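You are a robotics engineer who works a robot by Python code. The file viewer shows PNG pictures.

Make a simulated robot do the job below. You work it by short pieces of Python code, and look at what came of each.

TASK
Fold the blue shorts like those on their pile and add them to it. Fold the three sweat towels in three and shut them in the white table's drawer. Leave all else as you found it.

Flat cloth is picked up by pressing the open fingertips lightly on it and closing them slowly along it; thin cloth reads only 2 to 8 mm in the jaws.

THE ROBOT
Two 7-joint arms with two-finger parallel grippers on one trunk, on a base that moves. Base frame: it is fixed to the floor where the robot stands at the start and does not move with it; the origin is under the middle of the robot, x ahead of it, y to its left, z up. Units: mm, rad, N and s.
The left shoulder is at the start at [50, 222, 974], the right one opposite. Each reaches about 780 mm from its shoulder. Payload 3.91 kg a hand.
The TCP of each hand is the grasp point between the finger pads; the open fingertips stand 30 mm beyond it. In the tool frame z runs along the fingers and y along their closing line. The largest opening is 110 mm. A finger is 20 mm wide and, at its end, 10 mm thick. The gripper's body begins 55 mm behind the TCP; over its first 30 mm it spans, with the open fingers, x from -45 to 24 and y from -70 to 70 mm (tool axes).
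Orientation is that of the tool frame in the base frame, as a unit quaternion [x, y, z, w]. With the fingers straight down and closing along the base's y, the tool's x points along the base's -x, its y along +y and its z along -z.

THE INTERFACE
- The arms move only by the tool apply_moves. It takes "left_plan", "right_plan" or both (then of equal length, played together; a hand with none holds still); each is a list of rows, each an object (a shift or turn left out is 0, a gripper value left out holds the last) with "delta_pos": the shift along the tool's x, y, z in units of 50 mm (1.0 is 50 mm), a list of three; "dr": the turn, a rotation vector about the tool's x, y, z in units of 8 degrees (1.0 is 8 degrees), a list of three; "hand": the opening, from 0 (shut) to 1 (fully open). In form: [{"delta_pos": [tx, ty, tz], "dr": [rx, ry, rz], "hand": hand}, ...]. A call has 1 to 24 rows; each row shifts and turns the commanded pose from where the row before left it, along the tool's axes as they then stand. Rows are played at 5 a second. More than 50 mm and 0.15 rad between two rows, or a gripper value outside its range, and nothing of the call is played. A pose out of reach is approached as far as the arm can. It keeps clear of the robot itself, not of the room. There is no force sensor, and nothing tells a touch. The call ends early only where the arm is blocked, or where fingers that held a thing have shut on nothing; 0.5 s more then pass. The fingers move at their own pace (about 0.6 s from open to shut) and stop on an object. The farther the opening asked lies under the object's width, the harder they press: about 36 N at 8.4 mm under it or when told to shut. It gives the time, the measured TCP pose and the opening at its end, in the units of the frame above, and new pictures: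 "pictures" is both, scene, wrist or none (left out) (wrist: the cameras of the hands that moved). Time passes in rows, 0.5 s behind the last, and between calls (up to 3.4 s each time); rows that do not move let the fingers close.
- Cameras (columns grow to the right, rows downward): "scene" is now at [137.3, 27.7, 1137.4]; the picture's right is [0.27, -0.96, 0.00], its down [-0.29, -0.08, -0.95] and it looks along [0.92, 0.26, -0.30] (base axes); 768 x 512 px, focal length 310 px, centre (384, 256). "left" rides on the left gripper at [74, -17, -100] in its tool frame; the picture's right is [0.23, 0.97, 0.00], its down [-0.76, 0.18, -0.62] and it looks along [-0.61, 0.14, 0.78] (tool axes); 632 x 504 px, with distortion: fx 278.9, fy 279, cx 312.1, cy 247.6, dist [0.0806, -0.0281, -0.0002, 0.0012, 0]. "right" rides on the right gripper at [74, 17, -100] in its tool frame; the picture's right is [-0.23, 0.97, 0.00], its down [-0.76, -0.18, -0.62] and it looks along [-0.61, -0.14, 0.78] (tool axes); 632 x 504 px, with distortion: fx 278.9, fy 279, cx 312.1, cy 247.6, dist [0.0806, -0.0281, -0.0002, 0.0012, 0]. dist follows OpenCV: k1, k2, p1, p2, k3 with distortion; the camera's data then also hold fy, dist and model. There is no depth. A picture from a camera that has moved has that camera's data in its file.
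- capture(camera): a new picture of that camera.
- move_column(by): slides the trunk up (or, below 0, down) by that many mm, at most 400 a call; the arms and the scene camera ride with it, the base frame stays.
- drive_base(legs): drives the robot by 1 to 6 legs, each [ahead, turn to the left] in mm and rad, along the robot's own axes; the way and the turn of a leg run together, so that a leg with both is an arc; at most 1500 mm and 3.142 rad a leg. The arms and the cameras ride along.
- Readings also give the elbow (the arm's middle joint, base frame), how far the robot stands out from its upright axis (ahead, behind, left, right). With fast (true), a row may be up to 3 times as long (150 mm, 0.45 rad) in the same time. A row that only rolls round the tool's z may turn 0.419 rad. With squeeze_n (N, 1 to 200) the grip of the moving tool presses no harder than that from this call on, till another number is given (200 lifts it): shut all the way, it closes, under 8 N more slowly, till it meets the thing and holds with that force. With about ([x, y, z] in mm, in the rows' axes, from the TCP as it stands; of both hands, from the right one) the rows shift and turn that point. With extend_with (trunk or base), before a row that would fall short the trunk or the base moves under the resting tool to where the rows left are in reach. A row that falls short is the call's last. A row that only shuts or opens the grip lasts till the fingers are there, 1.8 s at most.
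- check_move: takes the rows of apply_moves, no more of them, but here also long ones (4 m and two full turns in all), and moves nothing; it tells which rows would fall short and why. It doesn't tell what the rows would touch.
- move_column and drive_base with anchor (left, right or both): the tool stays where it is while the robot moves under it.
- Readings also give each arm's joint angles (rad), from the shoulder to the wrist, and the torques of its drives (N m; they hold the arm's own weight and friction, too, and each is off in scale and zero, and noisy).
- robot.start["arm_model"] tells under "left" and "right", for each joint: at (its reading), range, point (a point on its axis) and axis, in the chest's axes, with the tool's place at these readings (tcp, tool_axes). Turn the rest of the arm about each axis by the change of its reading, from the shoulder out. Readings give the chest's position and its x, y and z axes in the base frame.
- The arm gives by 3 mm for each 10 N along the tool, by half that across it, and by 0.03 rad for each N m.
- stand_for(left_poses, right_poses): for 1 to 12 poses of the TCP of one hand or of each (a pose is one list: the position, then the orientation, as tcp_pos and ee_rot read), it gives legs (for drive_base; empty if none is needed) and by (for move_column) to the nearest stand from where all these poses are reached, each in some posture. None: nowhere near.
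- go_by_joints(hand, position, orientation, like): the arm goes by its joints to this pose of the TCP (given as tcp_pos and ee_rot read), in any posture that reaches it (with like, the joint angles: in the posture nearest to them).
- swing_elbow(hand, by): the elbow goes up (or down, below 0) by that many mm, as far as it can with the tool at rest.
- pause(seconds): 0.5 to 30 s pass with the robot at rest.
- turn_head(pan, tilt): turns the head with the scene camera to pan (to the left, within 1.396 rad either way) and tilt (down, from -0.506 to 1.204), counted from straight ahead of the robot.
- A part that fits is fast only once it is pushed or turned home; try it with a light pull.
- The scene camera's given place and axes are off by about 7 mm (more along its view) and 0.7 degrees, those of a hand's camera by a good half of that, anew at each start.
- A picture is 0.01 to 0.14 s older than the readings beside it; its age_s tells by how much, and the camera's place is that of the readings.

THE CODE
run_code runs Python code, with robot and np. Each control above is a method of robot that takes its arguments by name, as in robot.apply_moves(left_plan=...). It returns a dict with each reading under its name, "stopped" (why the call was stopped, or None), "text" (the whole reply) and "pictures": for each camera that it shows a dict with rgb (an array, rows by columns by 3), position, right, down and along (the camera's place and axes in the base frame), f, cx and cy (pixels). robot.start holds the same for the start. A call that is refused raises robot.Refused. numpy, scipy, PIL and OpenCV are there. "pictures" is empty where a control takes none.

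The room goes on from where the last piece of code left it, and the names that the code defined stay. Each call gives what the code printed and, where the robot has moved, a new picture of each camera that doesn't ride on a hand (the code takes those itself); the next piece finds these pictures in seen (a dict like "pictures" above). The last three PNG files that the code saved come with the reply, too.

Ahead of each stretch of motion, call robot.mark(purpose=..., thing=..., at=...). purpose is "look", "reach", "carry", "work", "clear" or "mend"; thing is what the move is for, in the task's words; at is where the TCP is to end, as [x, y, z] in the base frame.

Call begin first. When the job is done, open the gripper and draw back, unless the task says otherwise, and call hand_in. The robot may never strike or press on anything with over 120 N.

Request:
begin()

```text
The code runs in /workdir/runs/start0.
t: 0.0
left_tcp_pos: [424.1, 191.9, 901.2]
left_ee_rot: [0.0, 1.0, -0.001, 0.0]
left_grip_width: 110.1
left_joint angles: [1.929, 0.808, -1.642, 1.81, 1.857, -1.693, 1.012]
left_joint torques: [11.87, -3.02, 6.0, -0.3, -0.03, -0.08, -0.03]
left_elbow: [257.0, 424.0, 1050.0]
right_tcp_pos: [456.1, -147.4, 883.7]
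right_ee_rot: [-0.001, 1.0, 0.0, 0.0]
right_grip_width: 110.1
right_joint angles: [1.799, 0.635, -1.555, 1.66, -1.374, 1.703, -2.103]
right_joint torques: [13.59, 1.03, 5.79, -1.92, -0.1, 0.01, -0.03]
right_elbow: [295.0, -383.0, 1032.0]
trunk travel left (down, up): [-216.0, 266.0]
robot x, y, heading: [-1.8, 0.8, -0.001]
stands out: [500.0, 290.0, 490.0, 440.0]
chest position: [-0.0, 0.0, 974.2]
chest axes: [[1.0, 0.0, 0.0], [0.0, 1.0, 0.0], [0.0, 0.0, 1.0]]
head pan, tilt: [0.278, 0.302]
at 0 s; pictures: scene
```

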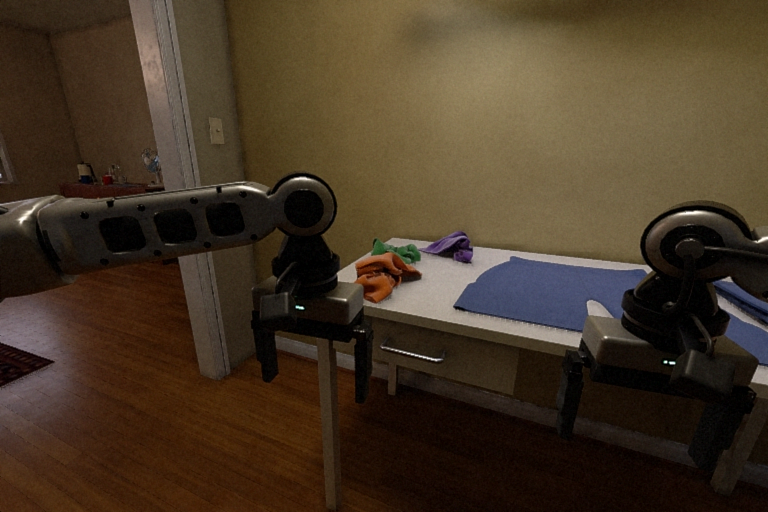

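```python
import json
from PIL import Image
s=robot.start
for k,v in s.items():
    if k not in('pictures',):
        print(k, str(v)[:2500])
for c in ['left','right']:
    r=robot.capture(camera=c)
    p=r['pictures'][c]
    print(c,{k:(v if k!='rgb' else v.shape) for k,v in p.items()})
    Image.fromarray(p['rgb']).save(c+'.png')
print([x for x in dir(robot) if not x.startswith('_')])
```

```text
stopped None
text t: 0.0
left_tcp_pos: [424.1, 191.9, 901.2]
left_ee_rot: [0.0, 1.0, -0.001, 0.0]
left_grip_width: 110.1
left_joint angles: [1.929, 0.808, -1.642, 1.81, 1.857, -1.693, 1.012]
left_joint torques: [11.87, -3.02, 6.0, -0.3, -0.03, -0.08, -0.03]
left_elbow: [257.0, 424.0, 1050.0]
right_tcp_pos: [456.1, -147.4, 883.7]
right_ee_rot: [-0.001, 1.0, 0.0, 0.0]
right_grip_width: 110.1
right_joint angles: [1.799, 0.635, -1.555, 1.66, -1.374, 1.703, -2.103]
right_joint torques: [13.59, 1.03, 5.79, -1.92, -0.1, 0.01, -0.03]
right_elbow: [295.0, -383.0, 1032.0]
trunk travel left (down, up): [-216.0, 266.0]
robot x, y, heading: [-1.8, 0.8, -0.001]
stands out: [500.0, 290.0, 490.0, 440.0]
chest position: [-0.0, 0.0, 974.2]
chest axes: [[1.0, 0.0, 0.0], [0.0, 1.0, 0.0], [0.0, 0.0, 1.0]]
head pan, tilt: [0.278, 0.302]
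t 0.0
left_tcp_pos [424.1, 191.9, 901.2]
left_ee_rot [0.0, 1.0, -0.001, 0.0]
left_grip_width 110.1
left_joint angles [1.929, 0.808, -1.642, 1.81, 1.857, -1.693, 1.012]
left_joint torques [11.87, -3.02, 6.0, -0.3, -0.03, -0.08, -0.03]
left_elbow [257.0, 424.0, 1050.0]
right_tcp_pos [456.1, -147.4, 883.7]
right_ee_rot [-0.001, 1.0, 0.0, 0.0]
right_grip_width 110.1
right_joint angles [1.799, 0.635, -1.555, 1.66, -1.374, 1.703, -2.103]
right_joint torques [13.59, 1.03, 5.79, -1.92, -0.1, 0.01, -0.03]
right_elbow [295.0, -383.0, 1032.0]
trunk travel left (down, up) [-216.0, 266.0]
robot x, y, heading [-1.8, 0.8, -0.001]
stands out [500.0, 290.0, 490.0, 440.0]
chest position [-0.0, 0.0, 974.2]
chest axes [[1.0, 0.0, 0.0], [0.0, 1.0, 0.0], [0.0, 0.0, 1.0]]
head pan, tilt [0.278, 0.302]
arm_model {'left': {'at': [1.92911, 0.80791, -1.64201, 1.81043, 1.85703, -1.69367, 1.01229], 'range': [[-1.15192, 2.96706], [-0.40143, 2.56563], [-2.56563, 2.56563], [0.03491, 2.51327], [-2.86234, 2.86234], [-2.00713, 2.00713], [-3.00197, 3.00197]], 'point': [[50.0, 157.8, 0.0], [50.0, 222.2, 0.0], [107.8, 286.8, 21.6], [256.6, 423.6, 75.8], [321.0, 356.8, 92.8], [424.2, 192.1, 116.9], [424.1, 192.1, 61.9]], 'axis': [[0.0, -1.0, 0.0], [-0.3506, 0.0, 0.9365], [-0.6471, -0.7229, -0.2423], [0.3016, 0.0492, -0.9522], [-0.5267, 0.8411, -0.1234], [-0.8476, -0.5306, 0.0007], [0.0002, 0.001, 1.0]], 'slides': [False, False, False, False, False, False, False], 'tcp': [424.1, 191.9, -73.1], 'tool_axes': [[-1.0, -0.0008, 0.0002], [-0.0008, 1.0, -0.001], [-0.0002, -0.001, -1.0]]}, 'right': {'at': [1.79978, 0.63617, -1.55544, 1.66051, -1.37323, 1.70431, -2.10382], 'range': [[-1.15192, 2.96706], [-0.40143, 2.56563], [-2.56563, 2.56563], [0.03491, 2.51327], [-2.86234, 2.86234], [-2.00713, 2.00713], [-3.00197, 3.00197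]], 'point': [[50.0, -157.8, 0.0], [50.0, -222.2, 0.0], [119.9, -275.3, 16.3], [294.6, -382.9, 57.4], [357.6, -314.6, 73.5], [456.0, -147.3, 99.5], [456.0, -147.3, 44.5]], 'axis': [[0.0, -1.0, 0.0], [0.2271, 0.0, -0.9739], [0.7834, -0.5941, 0.1827], [-0.2359, -0.0123, 0.9717], [0.5025, 0.8543, 0.1329], [-0.8619, 0.5071, -0.0008], [0.0006, -0.0006, -1.0]], 'slides': [False, False, False, False, False, False, False], 'tcp': [456.1, -147.4, -90.5], 'tool_axes': [[-1.0, -0.0011, -0.0006], [-0.0011, 1.0, -0.0006], [0.0006, -0.0006, -1.0]]}}
left {'position': array([ 350.3,  175.2, 1000.6]), 'right': array([-0.2292,  0.9734, -0.0016]), 'down': array([0.7615, 0.1804, 0.6226]), 'along': array([ 0.6063,  0.1415, -0.7826]), 'f': 278.9, 'cx': 312.1, 'cy': 247.6, 'fy': 279.0, 'dist': array([ 0.0806, -0.0281, -0.0002,  0.0012,  0.    ]), 'model': 'radial', 'age_s': 0.027, 'rgb': (504, 632, 3)}
right {'position': array([ 382.5, -130.3,  984.3]), 'right': array([ 0.2249,  0.9744, -0.0012]), 'down': array([ 0.7618, -0.175 ,  0.6238]), 'along': array([ 0.6075, -0.1411, -0.7816]), 'f': 278.9, 'cx': 312.1, 'cy': 247.6, 'fy': 279.0, 'dist': array([ 0.0806, -0.0281, -0.0002,  0.0012,  0.    ]), 'model': 'radial', 'age_s': 0.045, 'rgb': (504, 632, 3)}
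['Refused', 'start']
at 0 s; pictures: left.png, right.png
```

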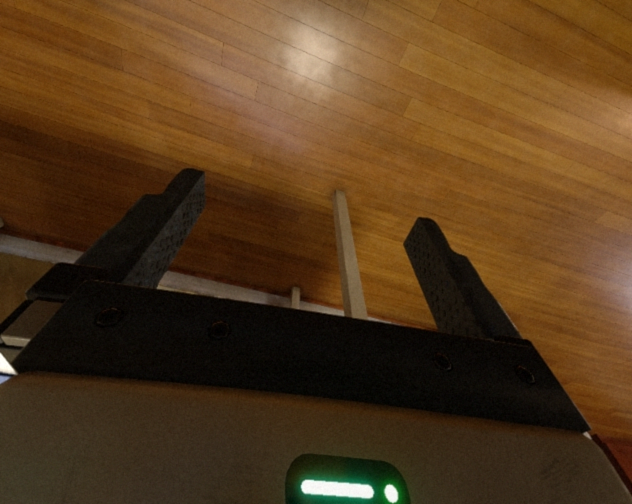

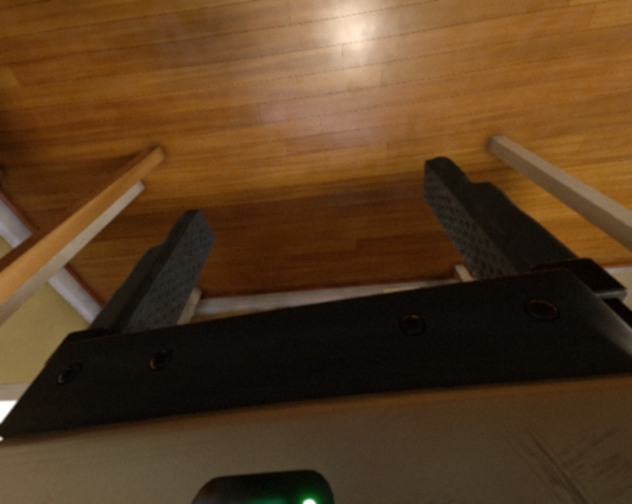

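```python
import cv2
from scipy.spatial.transform import Rotation as Rot
PICS={}
def save(p,name,scale=1,crop=None,gain=1.0):
    im=p['rgb']
    if gain!=1: im=(255*np.clip((im/255.)**(1/gain),0,1)).astype(np.uint8)
    if crop: im=im[crop[1]:crop[3],crop[0]:crop[2]]
    if scale!=1: im=cv2.resize(im,None,fx=scale,fy=scale,interpolation=cv2.INTER_CUBIC)
    Image.fromarray(im).save(name+'.png')
def ray(p,u,v):
    if 'dist' in p and p['dist'] is not None:
        K=np.array([[p['f'],0,p['cx']],[0,p.get('fy',p['f']),p['cy']],[0,0,1]])
        x,y=cv2.undistortPoints(np.array([[[u,v]]],float),K,np.array(p['dist']))[0,0]
    else:
        x=(u-p['cx'])/p['f'];y=(v-p['cy'])/p['f']
    d=np.array(p['along'])+x*np.array(p['right'])+y*np.array(p['down'])
    return np.array(p['position'],float),d/np.linalg.norm(d)
def onz(p,u,v,z):
    o,d=ray(p,u,v); return o+d*(z-o[2])/d[2]
def proj(p,X):
    X=np.atleast_2d(np.array(X,float))-p['position']
    c=np.stack([X@p['right'],X@p['down'],X@p['along']],1)
    K=np.array([[p['f'],0,p['cx']],[0,p.get('fy',p['f']),p['cy']],[0,0,1]])
    dist=np.array(p['dist']) if 'dist' in p and p['dist'] is not None else np.zeros(5)
    return cv2.projectPoints(c,np.zeros(3),np.zeros(3),K,dist)[0][:,0]
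def tri(*obs):
    A=np.zeros((3,3));b=np.zeros(3);rs=[]
    for p,u,v in obs:
        o,d=ray(p,u,v);M=np.eye(3)-np.outer(d,d);A+=M;b+=M@o;rs.append((o,M))
    X=np.linalg.solve(A,b)
    return X,[float(np.linalg.norm(M@(X-o))) for o,M in rs]
PICS['s0']=robot.start['pictures']['scene']
print({k:v for k,v in PICS['s0'].items() if k!='rgb'})
robot.mark(purpose='look',thing='the white table and the pile of shorts',at=[456,-147,884])
r=robot.turn_head(pan=-0.45,tilt=0.45)
PICS['s1']=r['pictures']['scene']
print(r['text'])
save(PICS['s0'],'a',2,gain=1.4);save(PICS['s1'],'b',2,gain=1.4)
```

```text
{'position': array([ 137.3,   27.7, 1137.4]), 'right': array([ 0.2737, -0.9618,  0.    ]), 'down': array([-0.2859, -0.0814, -0.9548]), 'along': array([ 0.9183,  0.2613, -0.2973]), 'f': 310.4, 'cx': 384.0, 'cy': 256.0, 'age_s': 0.023}
t: 1.5
left_tcp_pos: [424.1, 191.9, 901.2]
left_ee_rot: [0.0, 1.0, -0.001, 0.0]
left_grip_width: 110.1
left_joint angles: [1.929, 0.808, -1.642, 1.81, 1.857, -1.693, 1.012]
left_joint torques: [11.96, -3.17, 5.92, -0.31, -0.04, -0.08, -0.03]
left_elbow: [257.0, 424.0, 1050.0]
right_tcp_pos: [456.1, -147.4, 883.7]
right_ee_rot: [-0.001, 1.0, 0.0, 0.0]
right_grip_width: 110.1
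right_joint angles: [1.799, 0.635, -1.555, 1.66, -1.374, 1.703, -2.103]
right_joint torques: [13.41, 1.13, 5.64, -1.87, -0.07, 0.02, -0.06]
right_elbow: [295.0, -383.0, 1032.0]
trunk travel left (down, up): [-216.0, 266.0]
robot x, y, heading: [-1.8, 0.8, -0.001]
stands out: [500.0, 290.0, 490.0, 440.0]
chest position: [-0.0, 0.0, 974.2]
chest axes: [[1.0, 0.0, 0.0], [0.0, 1.0, 0.0], [0.0, 0.0, 1.0]]
head pan, tilt: [-0.45, 0.452]
at 1 s; pictures: scene, a.png, b.png
```

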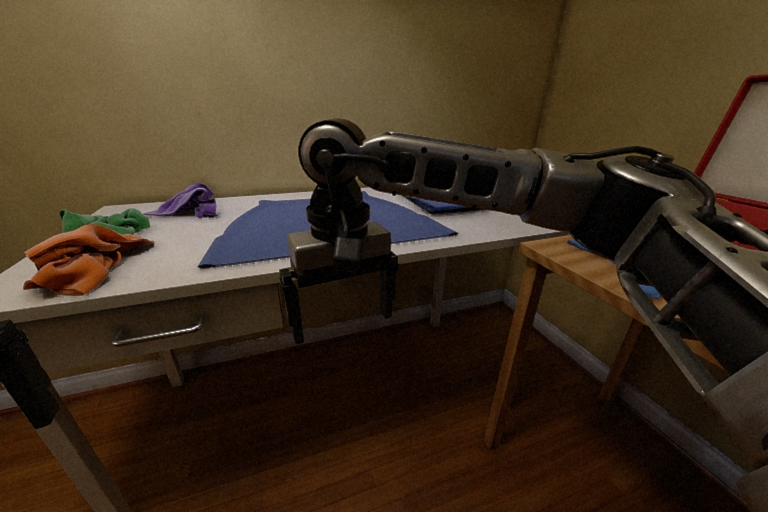

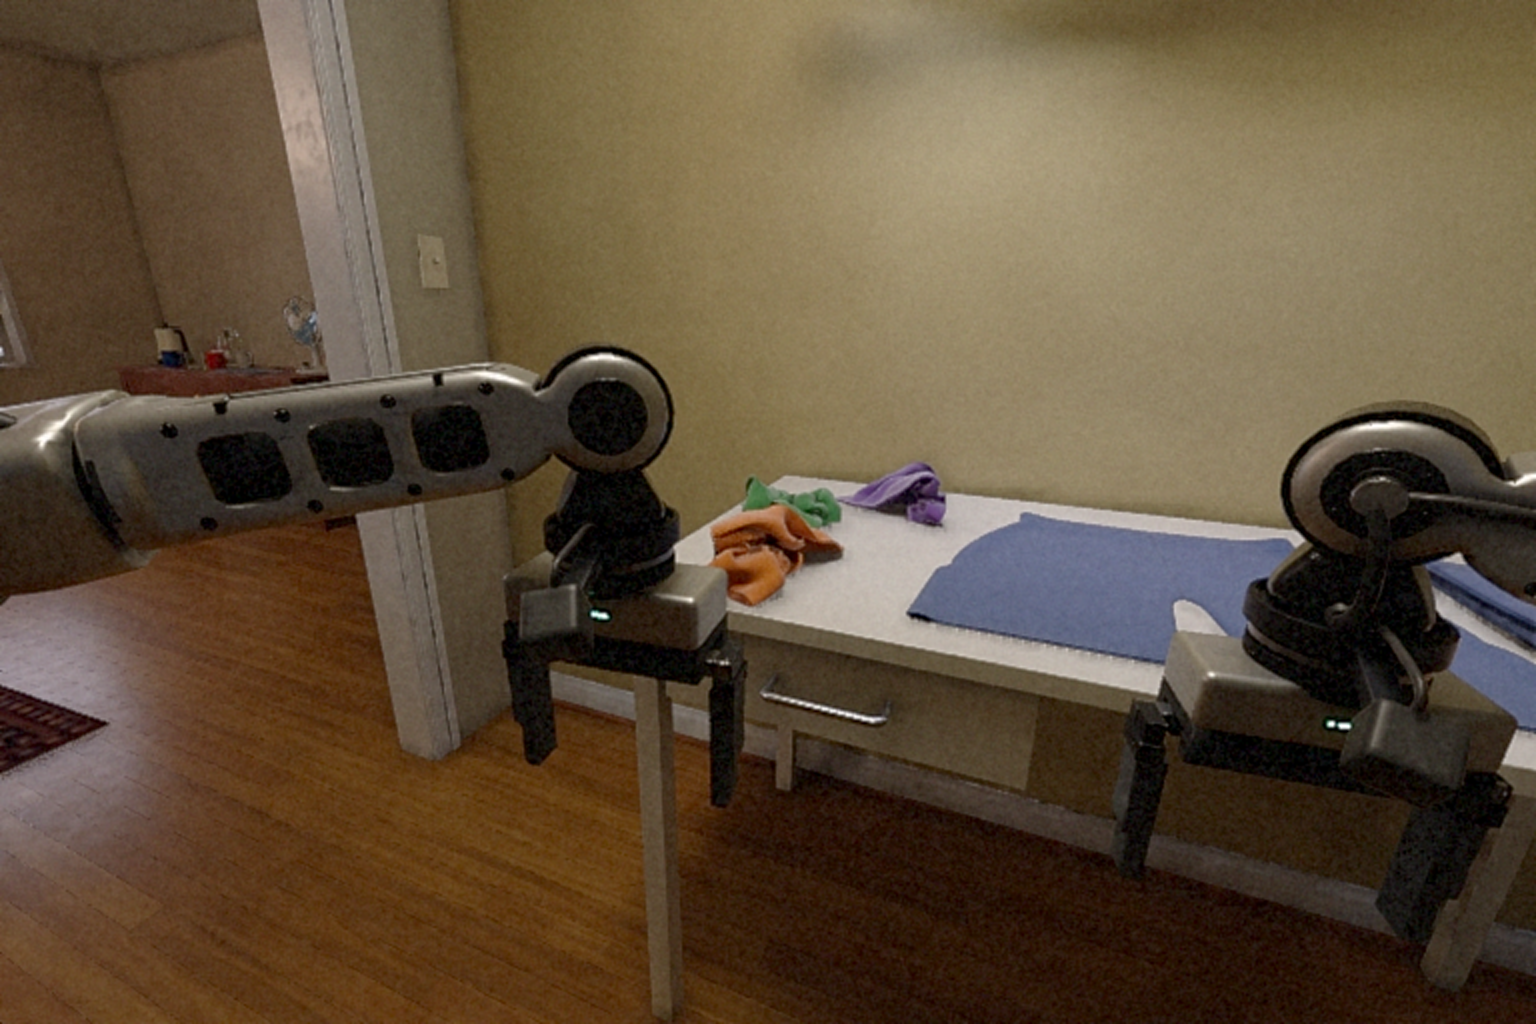

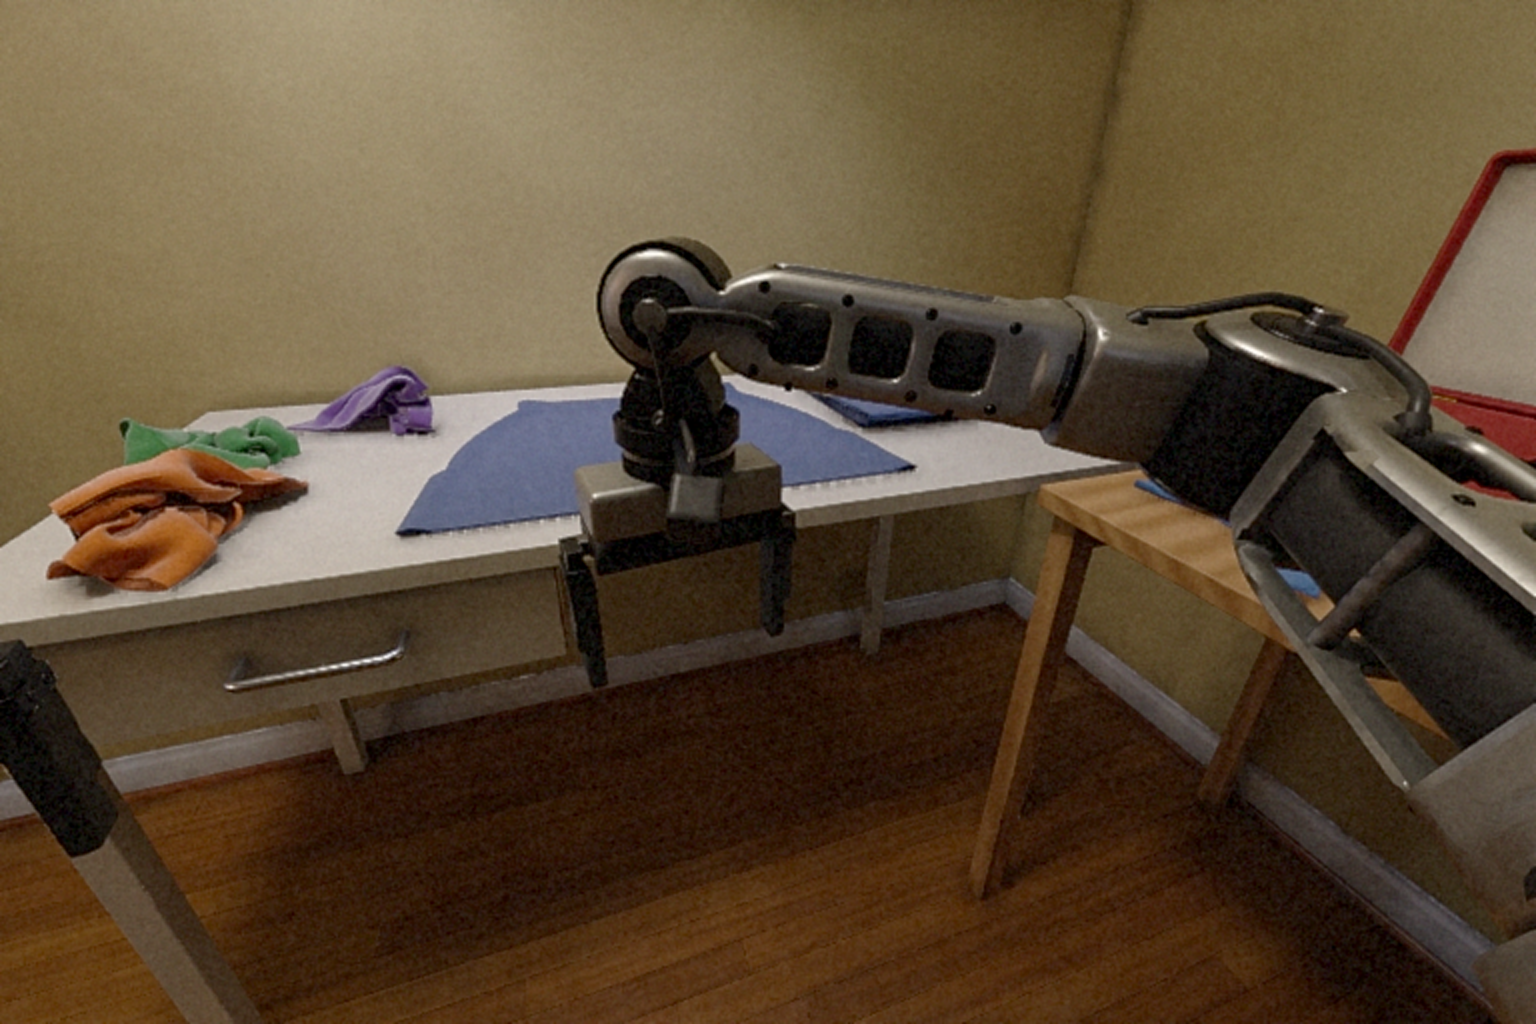

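```python
np.set_printoptions(precision=1,suppress=True)
s0,s1=PICS['s0'],PICS['s1']
print('FL foot',onz(s0,333,510,0),'BL foot',onz(s0,393,395,0),onz(s1,178,386,0))
print('BR foot?',onz(s0,724,495,0),onz(s1,435,327,0))
print('wood foot',onz(s1,492,448,0),onz(s1,606,402,0))
print('wall corner',onz(s1,502,302,0))
pl=robot.capture(camera='left')['pictures']['left'];pr=robot.capture(camera='right')['pictures']['right']
print('L cam',onz(pl,339,191,0),onz(pl,296,288,0))
print('R cam',onz(pr,492,140,0),onz(pr,460,267,0),onz(pr,160,150,0),onz(pr,140,185,0),onz(pr,197,292,0))
for z in (750,800,850):
    print(z,'far-left corner',onz(s0,392,238,z),onz(s1,104,206,z),'front edge',onz(s0,365,305,z),onz(s0,580,347,z),onz(s1,0,312,z),onz(s1,278,270,z),onz(s1,560,234,z))
    print('   shorts',onz(s0,454,307,z),onz(s1,198,266,z),onz(s1,458,233,z),onz(s0,511,257,z),onz(s1,260,201,z),onz(s0,645,270,z))
```

```text
FL foot [811.5 399.6   0. ] BL foot [1389.8  336.8    0. ] [1418.8  351.2    0. ]
BR foot? [1236.7 -914.1    0. ] [1263.3 -909.9    0. ]
wood foot [ 599.3 -707.     0. ] [  539.6 -1278.5     0. ]
wall corner [ 1284.9 -1433.1     0. ]
L cam [824.4 393.8  -0. ] [1404.5  336.2    0. ]
R cam [832.5 383.7   0. ] [1414.9  338.7    0. ] [ 608.7 -724.4    0. ] [ 710.7 -869.6    0. ] [1298.  -945.3    0. ]
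750 far-left corner [1645.6  414.   750. ] [1746.7  455.5  750. ] front edge [877.8 293.4 750. ] [ 813.4 -220.5  750. ] [923.9 427.6 750. ] [ 864.  -101.9  750. ] [ 720.3 -957.9  750. ]
   shorts [933.2  54.2 750. ] [976.1  80.3 750. ] [ 870.2 -667.7  750. ] [1464.9 -143.2  750. ] [1545.9 -130.9  750. ] [1429.8 -599.6  750. ]
800 far-left corner [1450.9  364.1  800. ] [1529.5  388.5  800. ] front edge [782.3 259.1 800. ] [ 726.1 -188.5  800. ] [817.2 364.4 800. ] [765.4 -94.  800. ] [ 641.  -835.1  800. ]
   shorts [830.4  50.7 800. ] [862.4  63.8 800. ] [ 770.7 -583.8  800. ] [1293.5 -121.1  800. ] [1355.7 -119.1  800. ] [1263.  -518.6  800. ]
850 far-left corner [1256.3  314.3  850. ] [1312.4  321.6  850. ] front edge [686.7 224.8 850. ] [ 638.8 -156.5  850. ] [710.5 301.2 850. ] [666.7 -86.1 850. ] [ 561.6 -712.3  850. ]
   shorts [727.7  47.3 850. ] [748.7  47.2 850. ] [ 671.3 -500.   850. ] [1122.2  -99.1  850. ] [1165.5 -107.4  850. ] [1096.1 -437.6  850. ]
at 1 s; pictures: none, as the robot has not moved
```

```python
robot.mark(purpose='look',thing='the shorts, their pile and the towels',at=[456,-147,884])
r=robot.move_column(by=260,anchor='both')
print(r['text'])
r=robot.turn_head(pan=-0.2,tilt=0.55)
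PICS['s2']=r['pictures']['scene']
save(PICS['s2'],'a',2,gain=1.4)
```

```text
t: 5.9
left_tcp_pos: [424.1, 192.0, 900.3]
left_ee_rot: [-0.001, 1.0, 0.0, 0.0]
left_grip_width: 110.1
left_joint angles: [1.463, 0.761, -1.909, 1.772, 1.401, -1.185, 1.059]
left_joint torques: [12.67, -0.59, 5.89, 1.67, 0.01, -0.2, -0.04]
left_elbow: [277.0, 414.0, 1202.0]
right_tcp_pos: [456.1, -147.3, 883.0]
right_ee_rot: [-0.001, 1.0, 0.0, 0.0]
right_grip_width: 110.1
right_joint angles: [1.356, 0.583, -1.799, 1.569, -1.761, 1.227, -2.105]
right_joint torques: [13.95, 1.99, 5.54, 0.44, -0.01, 0.11, -0.06]
right_elbow: [302.0, -370.0, 1173.0]
trunk travel left (down, up): [-476.0, 6.0]
robot x, y, heading: [-1.8, 0.8, -0.001]
stands out: [500.0, 290.0, 480.0, 440.0]
chest position: [0.0, 0.0, 1233.0]
chest axes: [[1.0, 0.0, 0.0], [0.0, 1.0, 0.0], [0.0, 0.0, 1.0]]
head pan, tilt: [-0.45, 0.452]
at 7 s; pictures: scene, a.png
```

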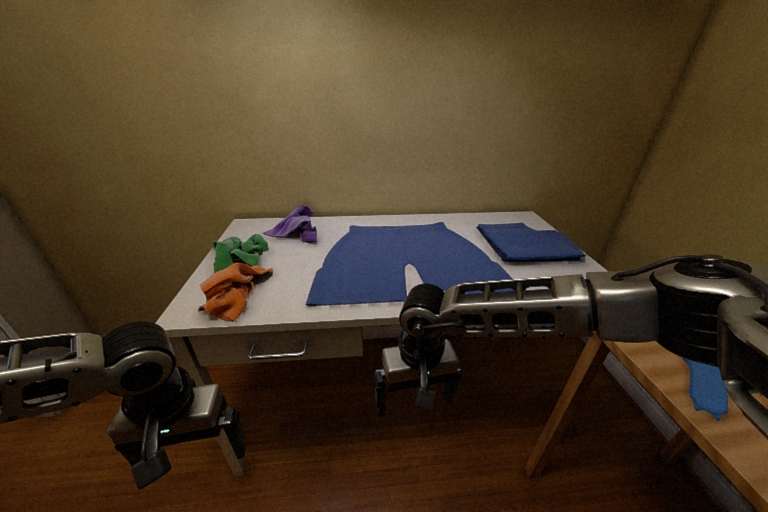

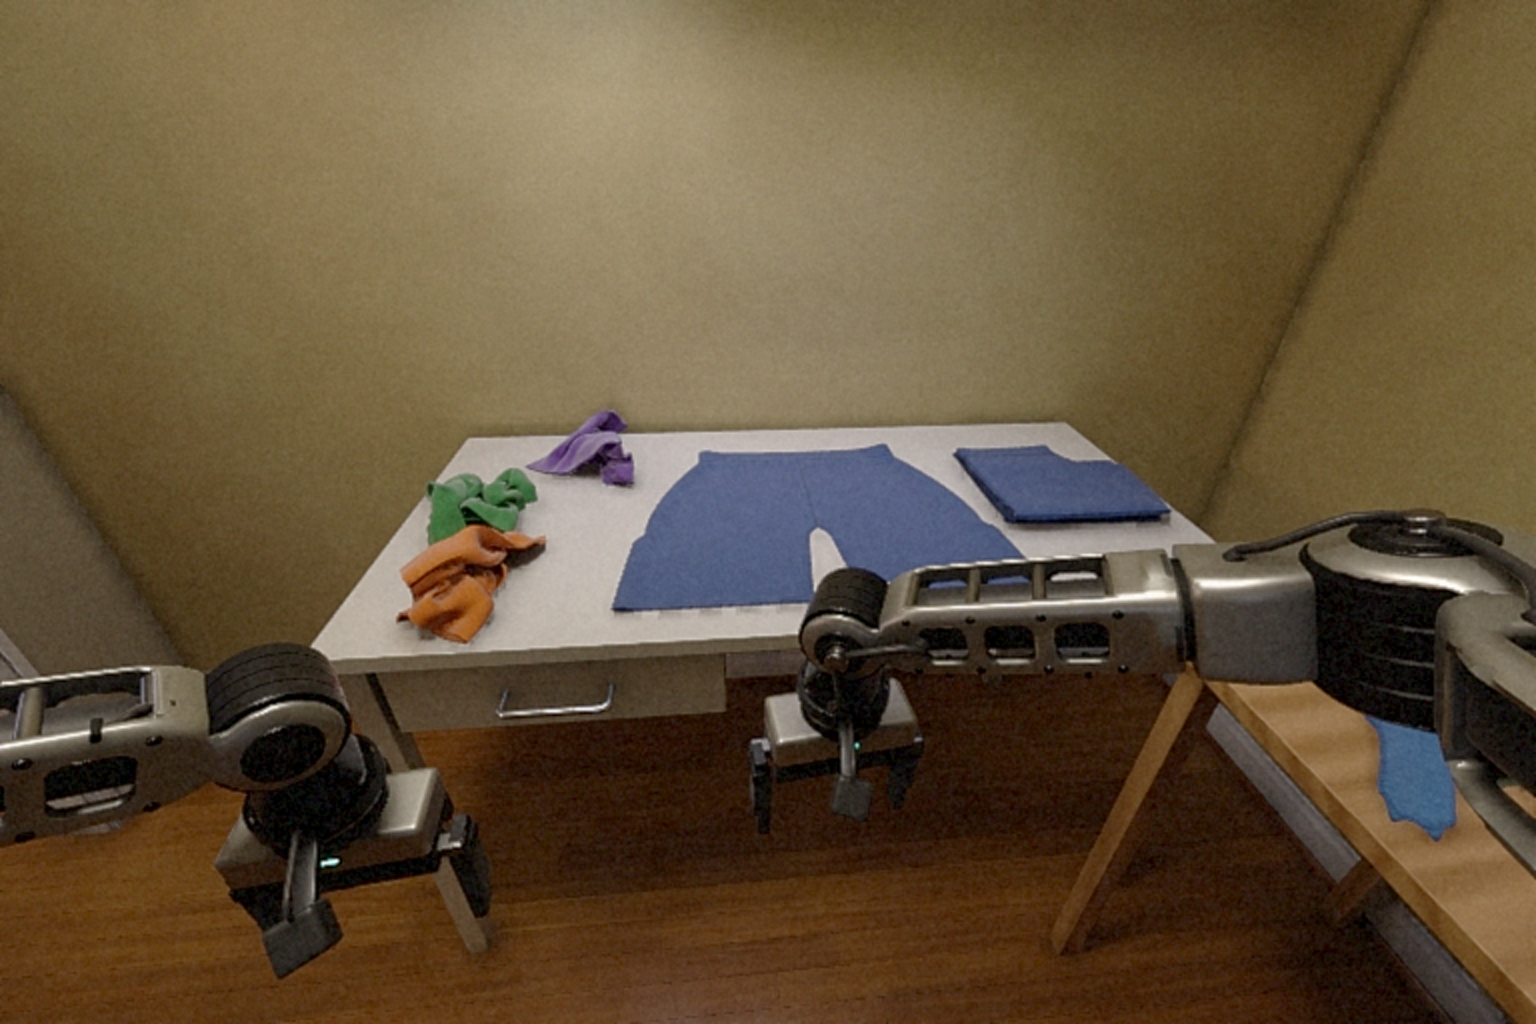

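```python
def cap(cam,n=6):
    ps=[robot.capture(camera=cam)['pictures'][cam] for i in range(n)]
    p=dict(ps[-1]);p['rgb']=np.mean([q['rgb'].astype(float) for q in ps],0).round().astype(np.uint8)
    return p
s2=PICS['s2']=cap('scene',8)
print(tri((s0,392.5,237.5),(s1,104,206),(s2,234,219)))
print(tri((s0,454,307),(s1,198,266),(s2,306.5,305)))
print(tri((s0,511,257),(s1,260,201),(s2,350.5,226)))
def topdown(p,z,x0,x1,y0,y1,res=1.0,gain=1.4,grid=100):
    # image up = +x, left = +y
    xs=np.arange(x1,x0,-res);ys=np.arange(y1,y0,-res)
    X,Y=np.meshgrid(xs,ys,indexing='ij')
    P=np.stack([X.ravel(),Y.ravel(),np.full(X.size,z)],1)
    uv=proj(p,P).reshape(X.shape+(2,)).astype(np.float32)
    im=cv2.remap(p['rgb'],uv[...,0],uv[...,1],cv2.INTER_CUBIC)
    im=(255*np.clip((im/255.)**(1/gain),0,1)).astype(np.uint8).copy()
    if grid:
        for x in range(int(np.ceil(x0/grid)*grid),int(x1),grid):
            i=int((x1-x)/res);cv2.line(im,(0,i),(12,i),(255,255,0),1);cv2.putText(im,str(x),(14,i+4),0,0.4,(255,255,0),1)
            for y in range(int(np.ceil(y0/grid)*grid),int(y1),grid):
                j=int((y1-y)/res);cv2.drawMarker(im,(j,i),(255,255,0),cv2.MARKER_CROSS,6,1)
        for y in range(int(np.ceil(y0/grid)*grid),int(y1),grid):
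            j=int((y1-y)/res);cv2.putText(im,str(y),(j-12,12),0,0.4,(255,255,0),1)
    return im
Image.fromarray(topdown(s2,805,500,1550,-1150,550,1.2)).save('a.png')
save(s2,'b',6,crop=(460,205,600,275),gain=1.6)
save(s2,'c',6,crop=(185,195,330,330),gain=1.4)
```

```text
(array([1464.7,  367.2,  807.9]), [8.946095366863284, 7.10306118963256, 1.8656758757795688])
(array([811.7,  54.2, 817. ]), [8.246128611632361, 5.3934868301038605, 2.937812833473437])
(array([1288. , -117.1,  810.8]), [9.324275408748074, 7.036413230626091, 2.3346324517291612])
at 7 s; pictures: a.png, b.png, c.png
```

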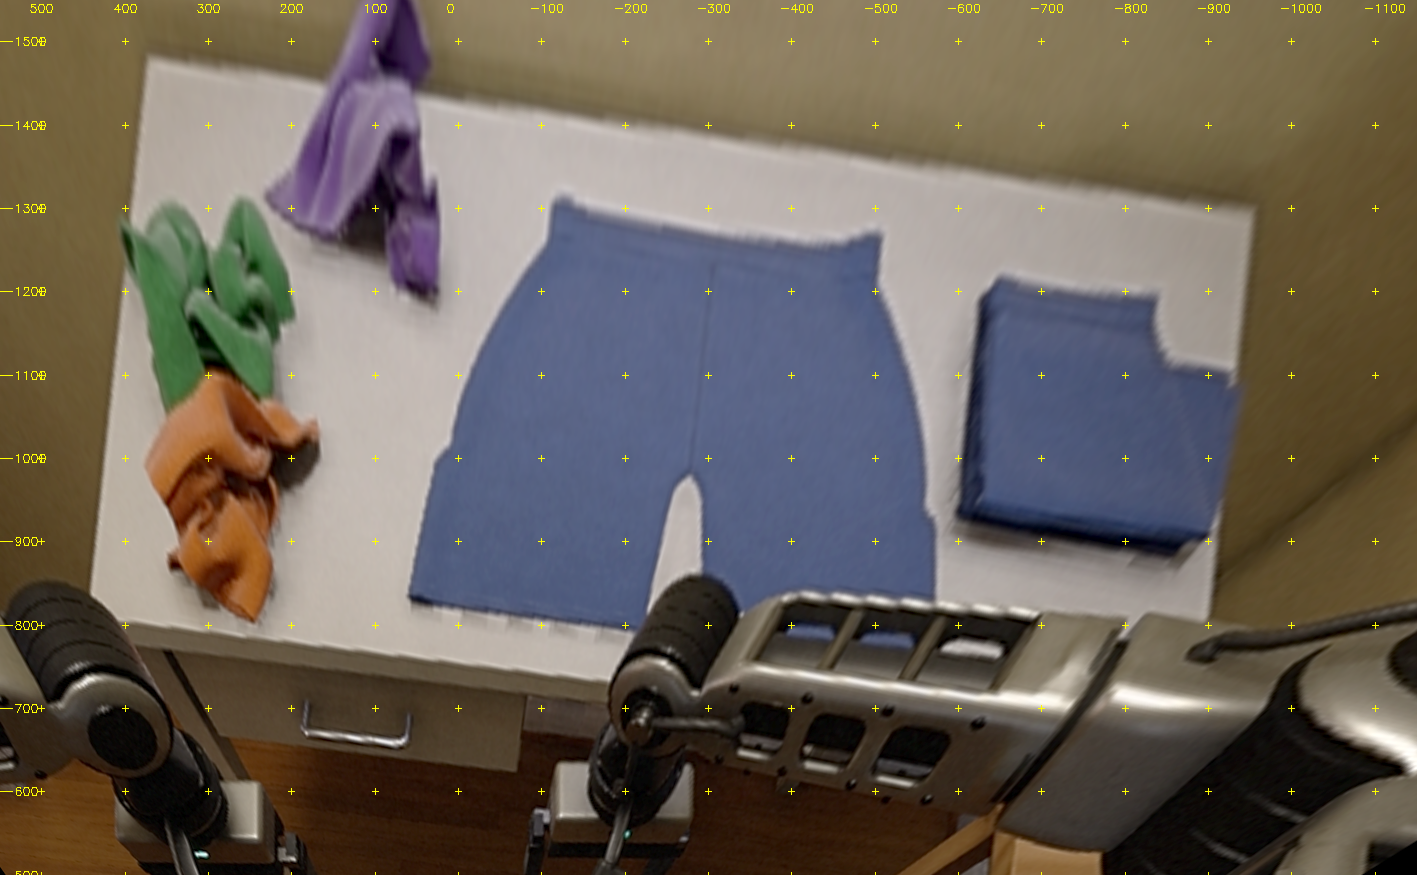

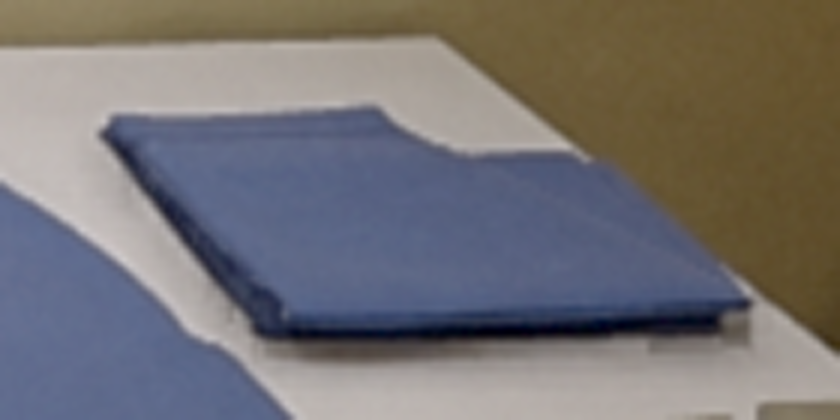

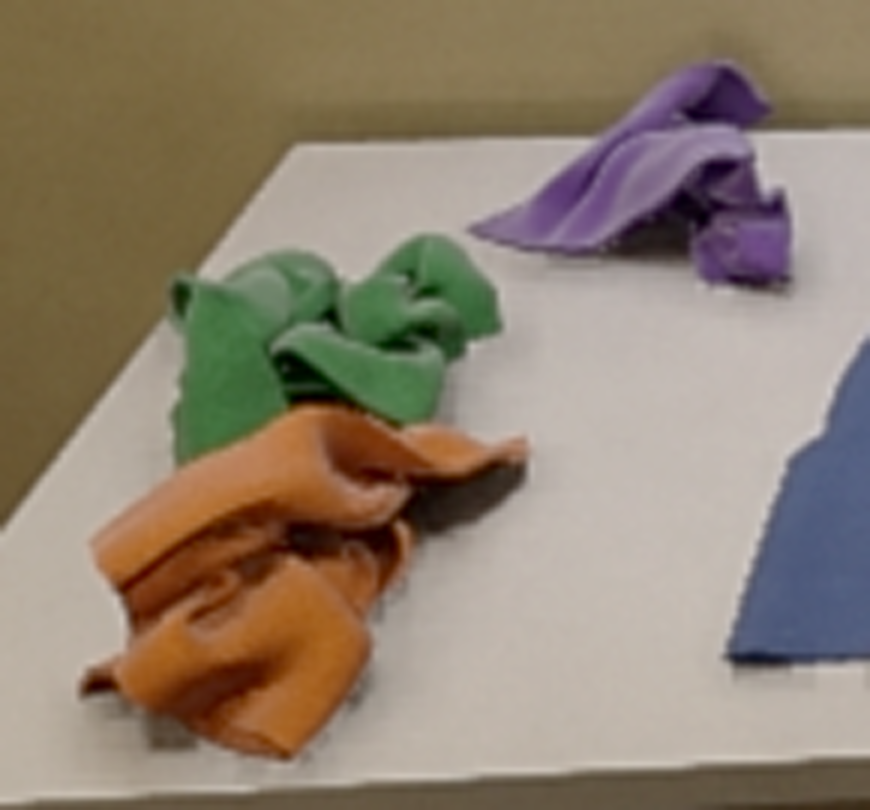

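```python
robot.mark(purpose='look',thing='the room for the base in front of the white table',at=[456,-147,884])
r=robot.turn_head(pan=-0.2,tilt=1.2)
s3=PICS['s3']=cap('scene',4)
print({k:v for k,v in s3.items() if k!='rgb'})
save(s3,'a',2,gain=1.7)
```

```text
{'position': array([  97.7,  -11.7, 1319. ]), 'right': array([-0.2, -1. ,  0. ]), 'down': array([-0.9,  0.2, -0.4]), 'along': array([ 0.4, -0.1, -0.9]), 'f': 310.4, 'cx': 384.0, 'cy': 256.0, 'age_s': 0.032}
at 8 s; pictures: scene, a.png
```

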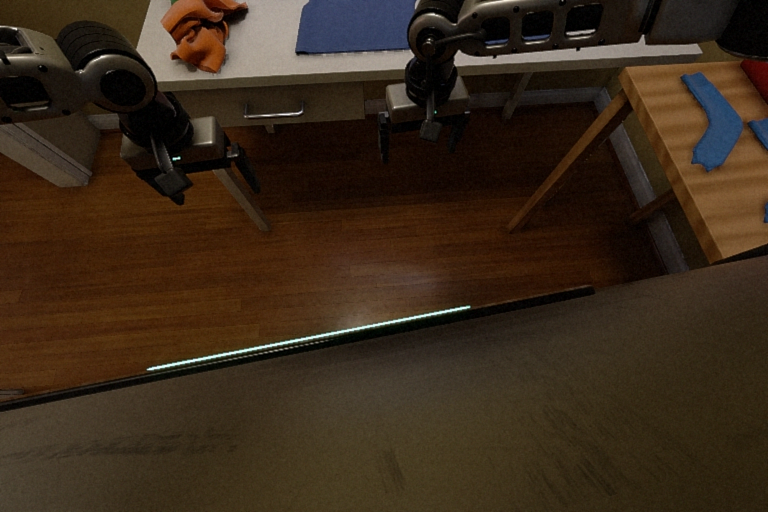

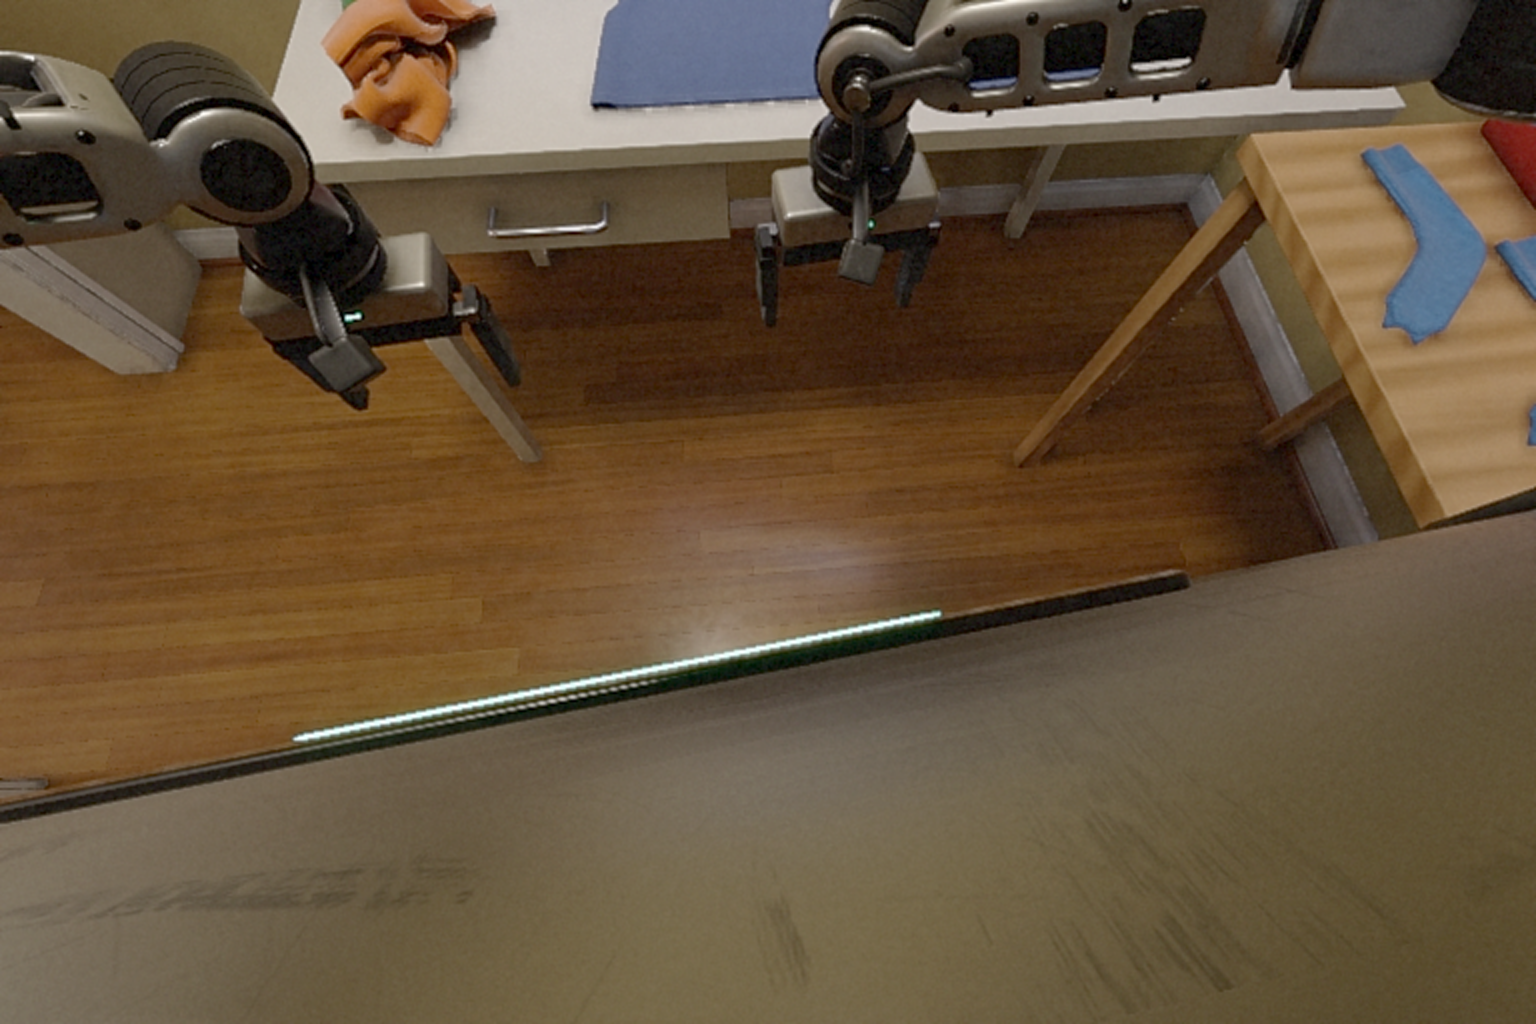

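```python
np.set_printoptions(precision=2,suppress=True)
print('wood corner',tri((s1,520,244),(s3,625.5,67.5)))
print('shorts corner',tri((s0,454,307),(s1,198,266),(s2,306.5,305),(s3,295.5,53)))
print('handle L',tri((s0,380.5,348),(s1,113.5,343),(s2,249.5,357.5),(s3,244.5,116)))
print('handle R',tri((s0,441,361),(s1,201,326),(s2,304.5,353),(s3,302.5,113)))
print('drawer BR',tri((s0,513,395),(s1,283,327),(s2,362.5,355.5),(s3,364.5,118.5)))
print('table FR',[onz(s3,702,53,z) for z in (800,810,820)])
print('wood edge',onz(s3,625.5,67.5,825),onz(s3,723,258,825))
# chest edge
for u,v in [(148,370),(470,307),(592,290)]:
    o,d=ray(s3,u,v);print(o,d)
TH=-0.135
eu=np.array([np.cos(TH),np.sin(TH),0]);ev=np.array([-np.sin(TH),np.cos(TH),0]);ez=np.array([0,0,1.])
RT=np.stack([eu,ev,ez],1)
def T(X): return np.array(X)@RT
def B(U): return np.array(U)@RT.T
for n,(p,u,v) in dict(FLc=(s2,234,219),FRc=(s2,533,211),e1=(s2,165,330),e2=(s2,395,317),e3=(s3,160,81),e4=(s3,400,69),e5=(s3,702,53)).items():
    print(n,T(onz(p,u,v,810)))
```

```text
wood corner (array([ 679.72, -737.15,  772.31]), [3.9031067511814497, 3.9031067511815656])
shorts corner (array([820.81,  53.6 , 814.08]), [9.05895745214993, 5.7678472254177775, 3.3852839600729037, 7.119265998125765])
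handle L (array([754.11, 212.26, 718.91]), [10.447407521950273, 5.573242494010153, 3.6527681440408135, 9.602386795332915])
handle R (array([738.91,  69.11, 719.27]), [8.371270085298628, 4.278467129913873, 4.568081051642967, 6.699236400483285])
drawer BR (array([757.44, -87.4 , 650.92]), [9.218253976536413, 4.93385516762402, 4.439619051973576, 7.908659923154751])
table FR [array([ 655.86, -906.48,  800.  ]), array([ 645.11, -889.24,  810.  ]), array([ 634.35, -872.  ,  820.  ])]
wood edge [ 620.94 -669.52  825.  ] [ 166.85 -615.17  825.  ]
[  97.7  -11.7 1319. ] [ 0.13  0.57 -0.81]
[  97.7  -11.7 1319. ] [ 0.14 -0.3  -0.94]
[  97.7  -11.7 1319. ] [ 0.1  -0.59 -0.8 ]
FLc [1401.36  561.23  810.  ]
FRc [1398.41 -765.49  810.  ]
e1 [736.42 506.14 810.  ]
e2 [744.52 -71.15 810.  ]
e3 [751.55 464.04 810.  ]
e4 [753.45 -78.83 810.  ]
e5 [ 758.92 -794.32  810.  ]
at 8 s; pictures: none, as the robot has not moved
```

```python
def gray(p):
    g=cv2.cvtColor(p['rgb'],cv2.COLOR_RGB2GRAY);g=(255*(g/255.)**0.6).astype(np.uint8)
    return cv2.resize(cv2.GaussianBlur(g,(0,0),0.7),None,fx=2,fy=2,interpolation=cv2.INTER_CUBIC)
sift=cv2.SIFT_create(4000,contrastThreshold=0.015)
def feats(p):
    k,d=sift.detectAndCompute(gray(p),None);return (np.array([a.pt for a in k])+0.5)/2-0.5,d
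def match(p,q,ratio=0.75):
    (k1,d1),(k2,d2)=feats(p),feats(q)
    m=cv2.BFMatcher().knnMatch(d1,d2,k=2)
    g=[a for a,b in m if a.distance<ratio*b.distance]
    return k1[[a.queryIdx for a in g]],k2[[a.trainIdx for a in g]]
for a,b in [('s0','s1'),('s2','s3'),('s1','s2'),('s0','s2')]:
    m=match(PICS[a],PICS[b]);print(a,b,len(m[0]))
# draw predicted fingertip corners
def tips(pos,q,w):
    R=Rot.from_quat(q).as_matrix();o=[]
    for sy in(-1,1):
        for sx in(-1,1):
            for t in (0,10):
                o.append(pos+R@np.array([10*sx,sy*(w/2+t),30]))
    return np.array(o)
def drawpts(p,X,crop,scale,gain=2.0):
    im=(255*np.clip((p['rgb']/255.)**(1/gain),0,1)).astype(np.uint8)[crop[1]:crop[3],crop[0]:crop[2]]
    im=cv2.resize(im,None,fx=scale,fy=scale,interpolation=cv2.INTER_CUBIC)
    for u,v in proj(p,X):
        cv2.circle(im,(int((u-crop[0]+.5)*scale),int((v-crop[1]+.5)*scale)),2,(255,255,0),-1)
    return im
X=np.vstack([tips(np.array([424.1,191.9,901.2]),[0,1,0,0],110),tips(np.array([456.1,-147.4,883.7]),[0,1,0,0],110)])
Image.fromarray(drawpts(s0,X,(240,340,760,490),3)).save('a.png')
X=np.vstack([tips(np.array([424.1,192,900.3]),[0,1,0,0],110),tips(np.array([456.1,-147.3,883.0]),[0,1,0,0],110)])
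Image.fromarray(drawpts(s3,X,(150,110,490,220),4.5)).save('b.png')
Image.fromarray(drawpts(s2,X,(200,370,490,480),5)).save('c.png')
```

```text
s0 s1 100
s2 s3 82
s1 s2 66
s0 s2 75
at 8 s; pictures: a.png, b.png, c.png
```

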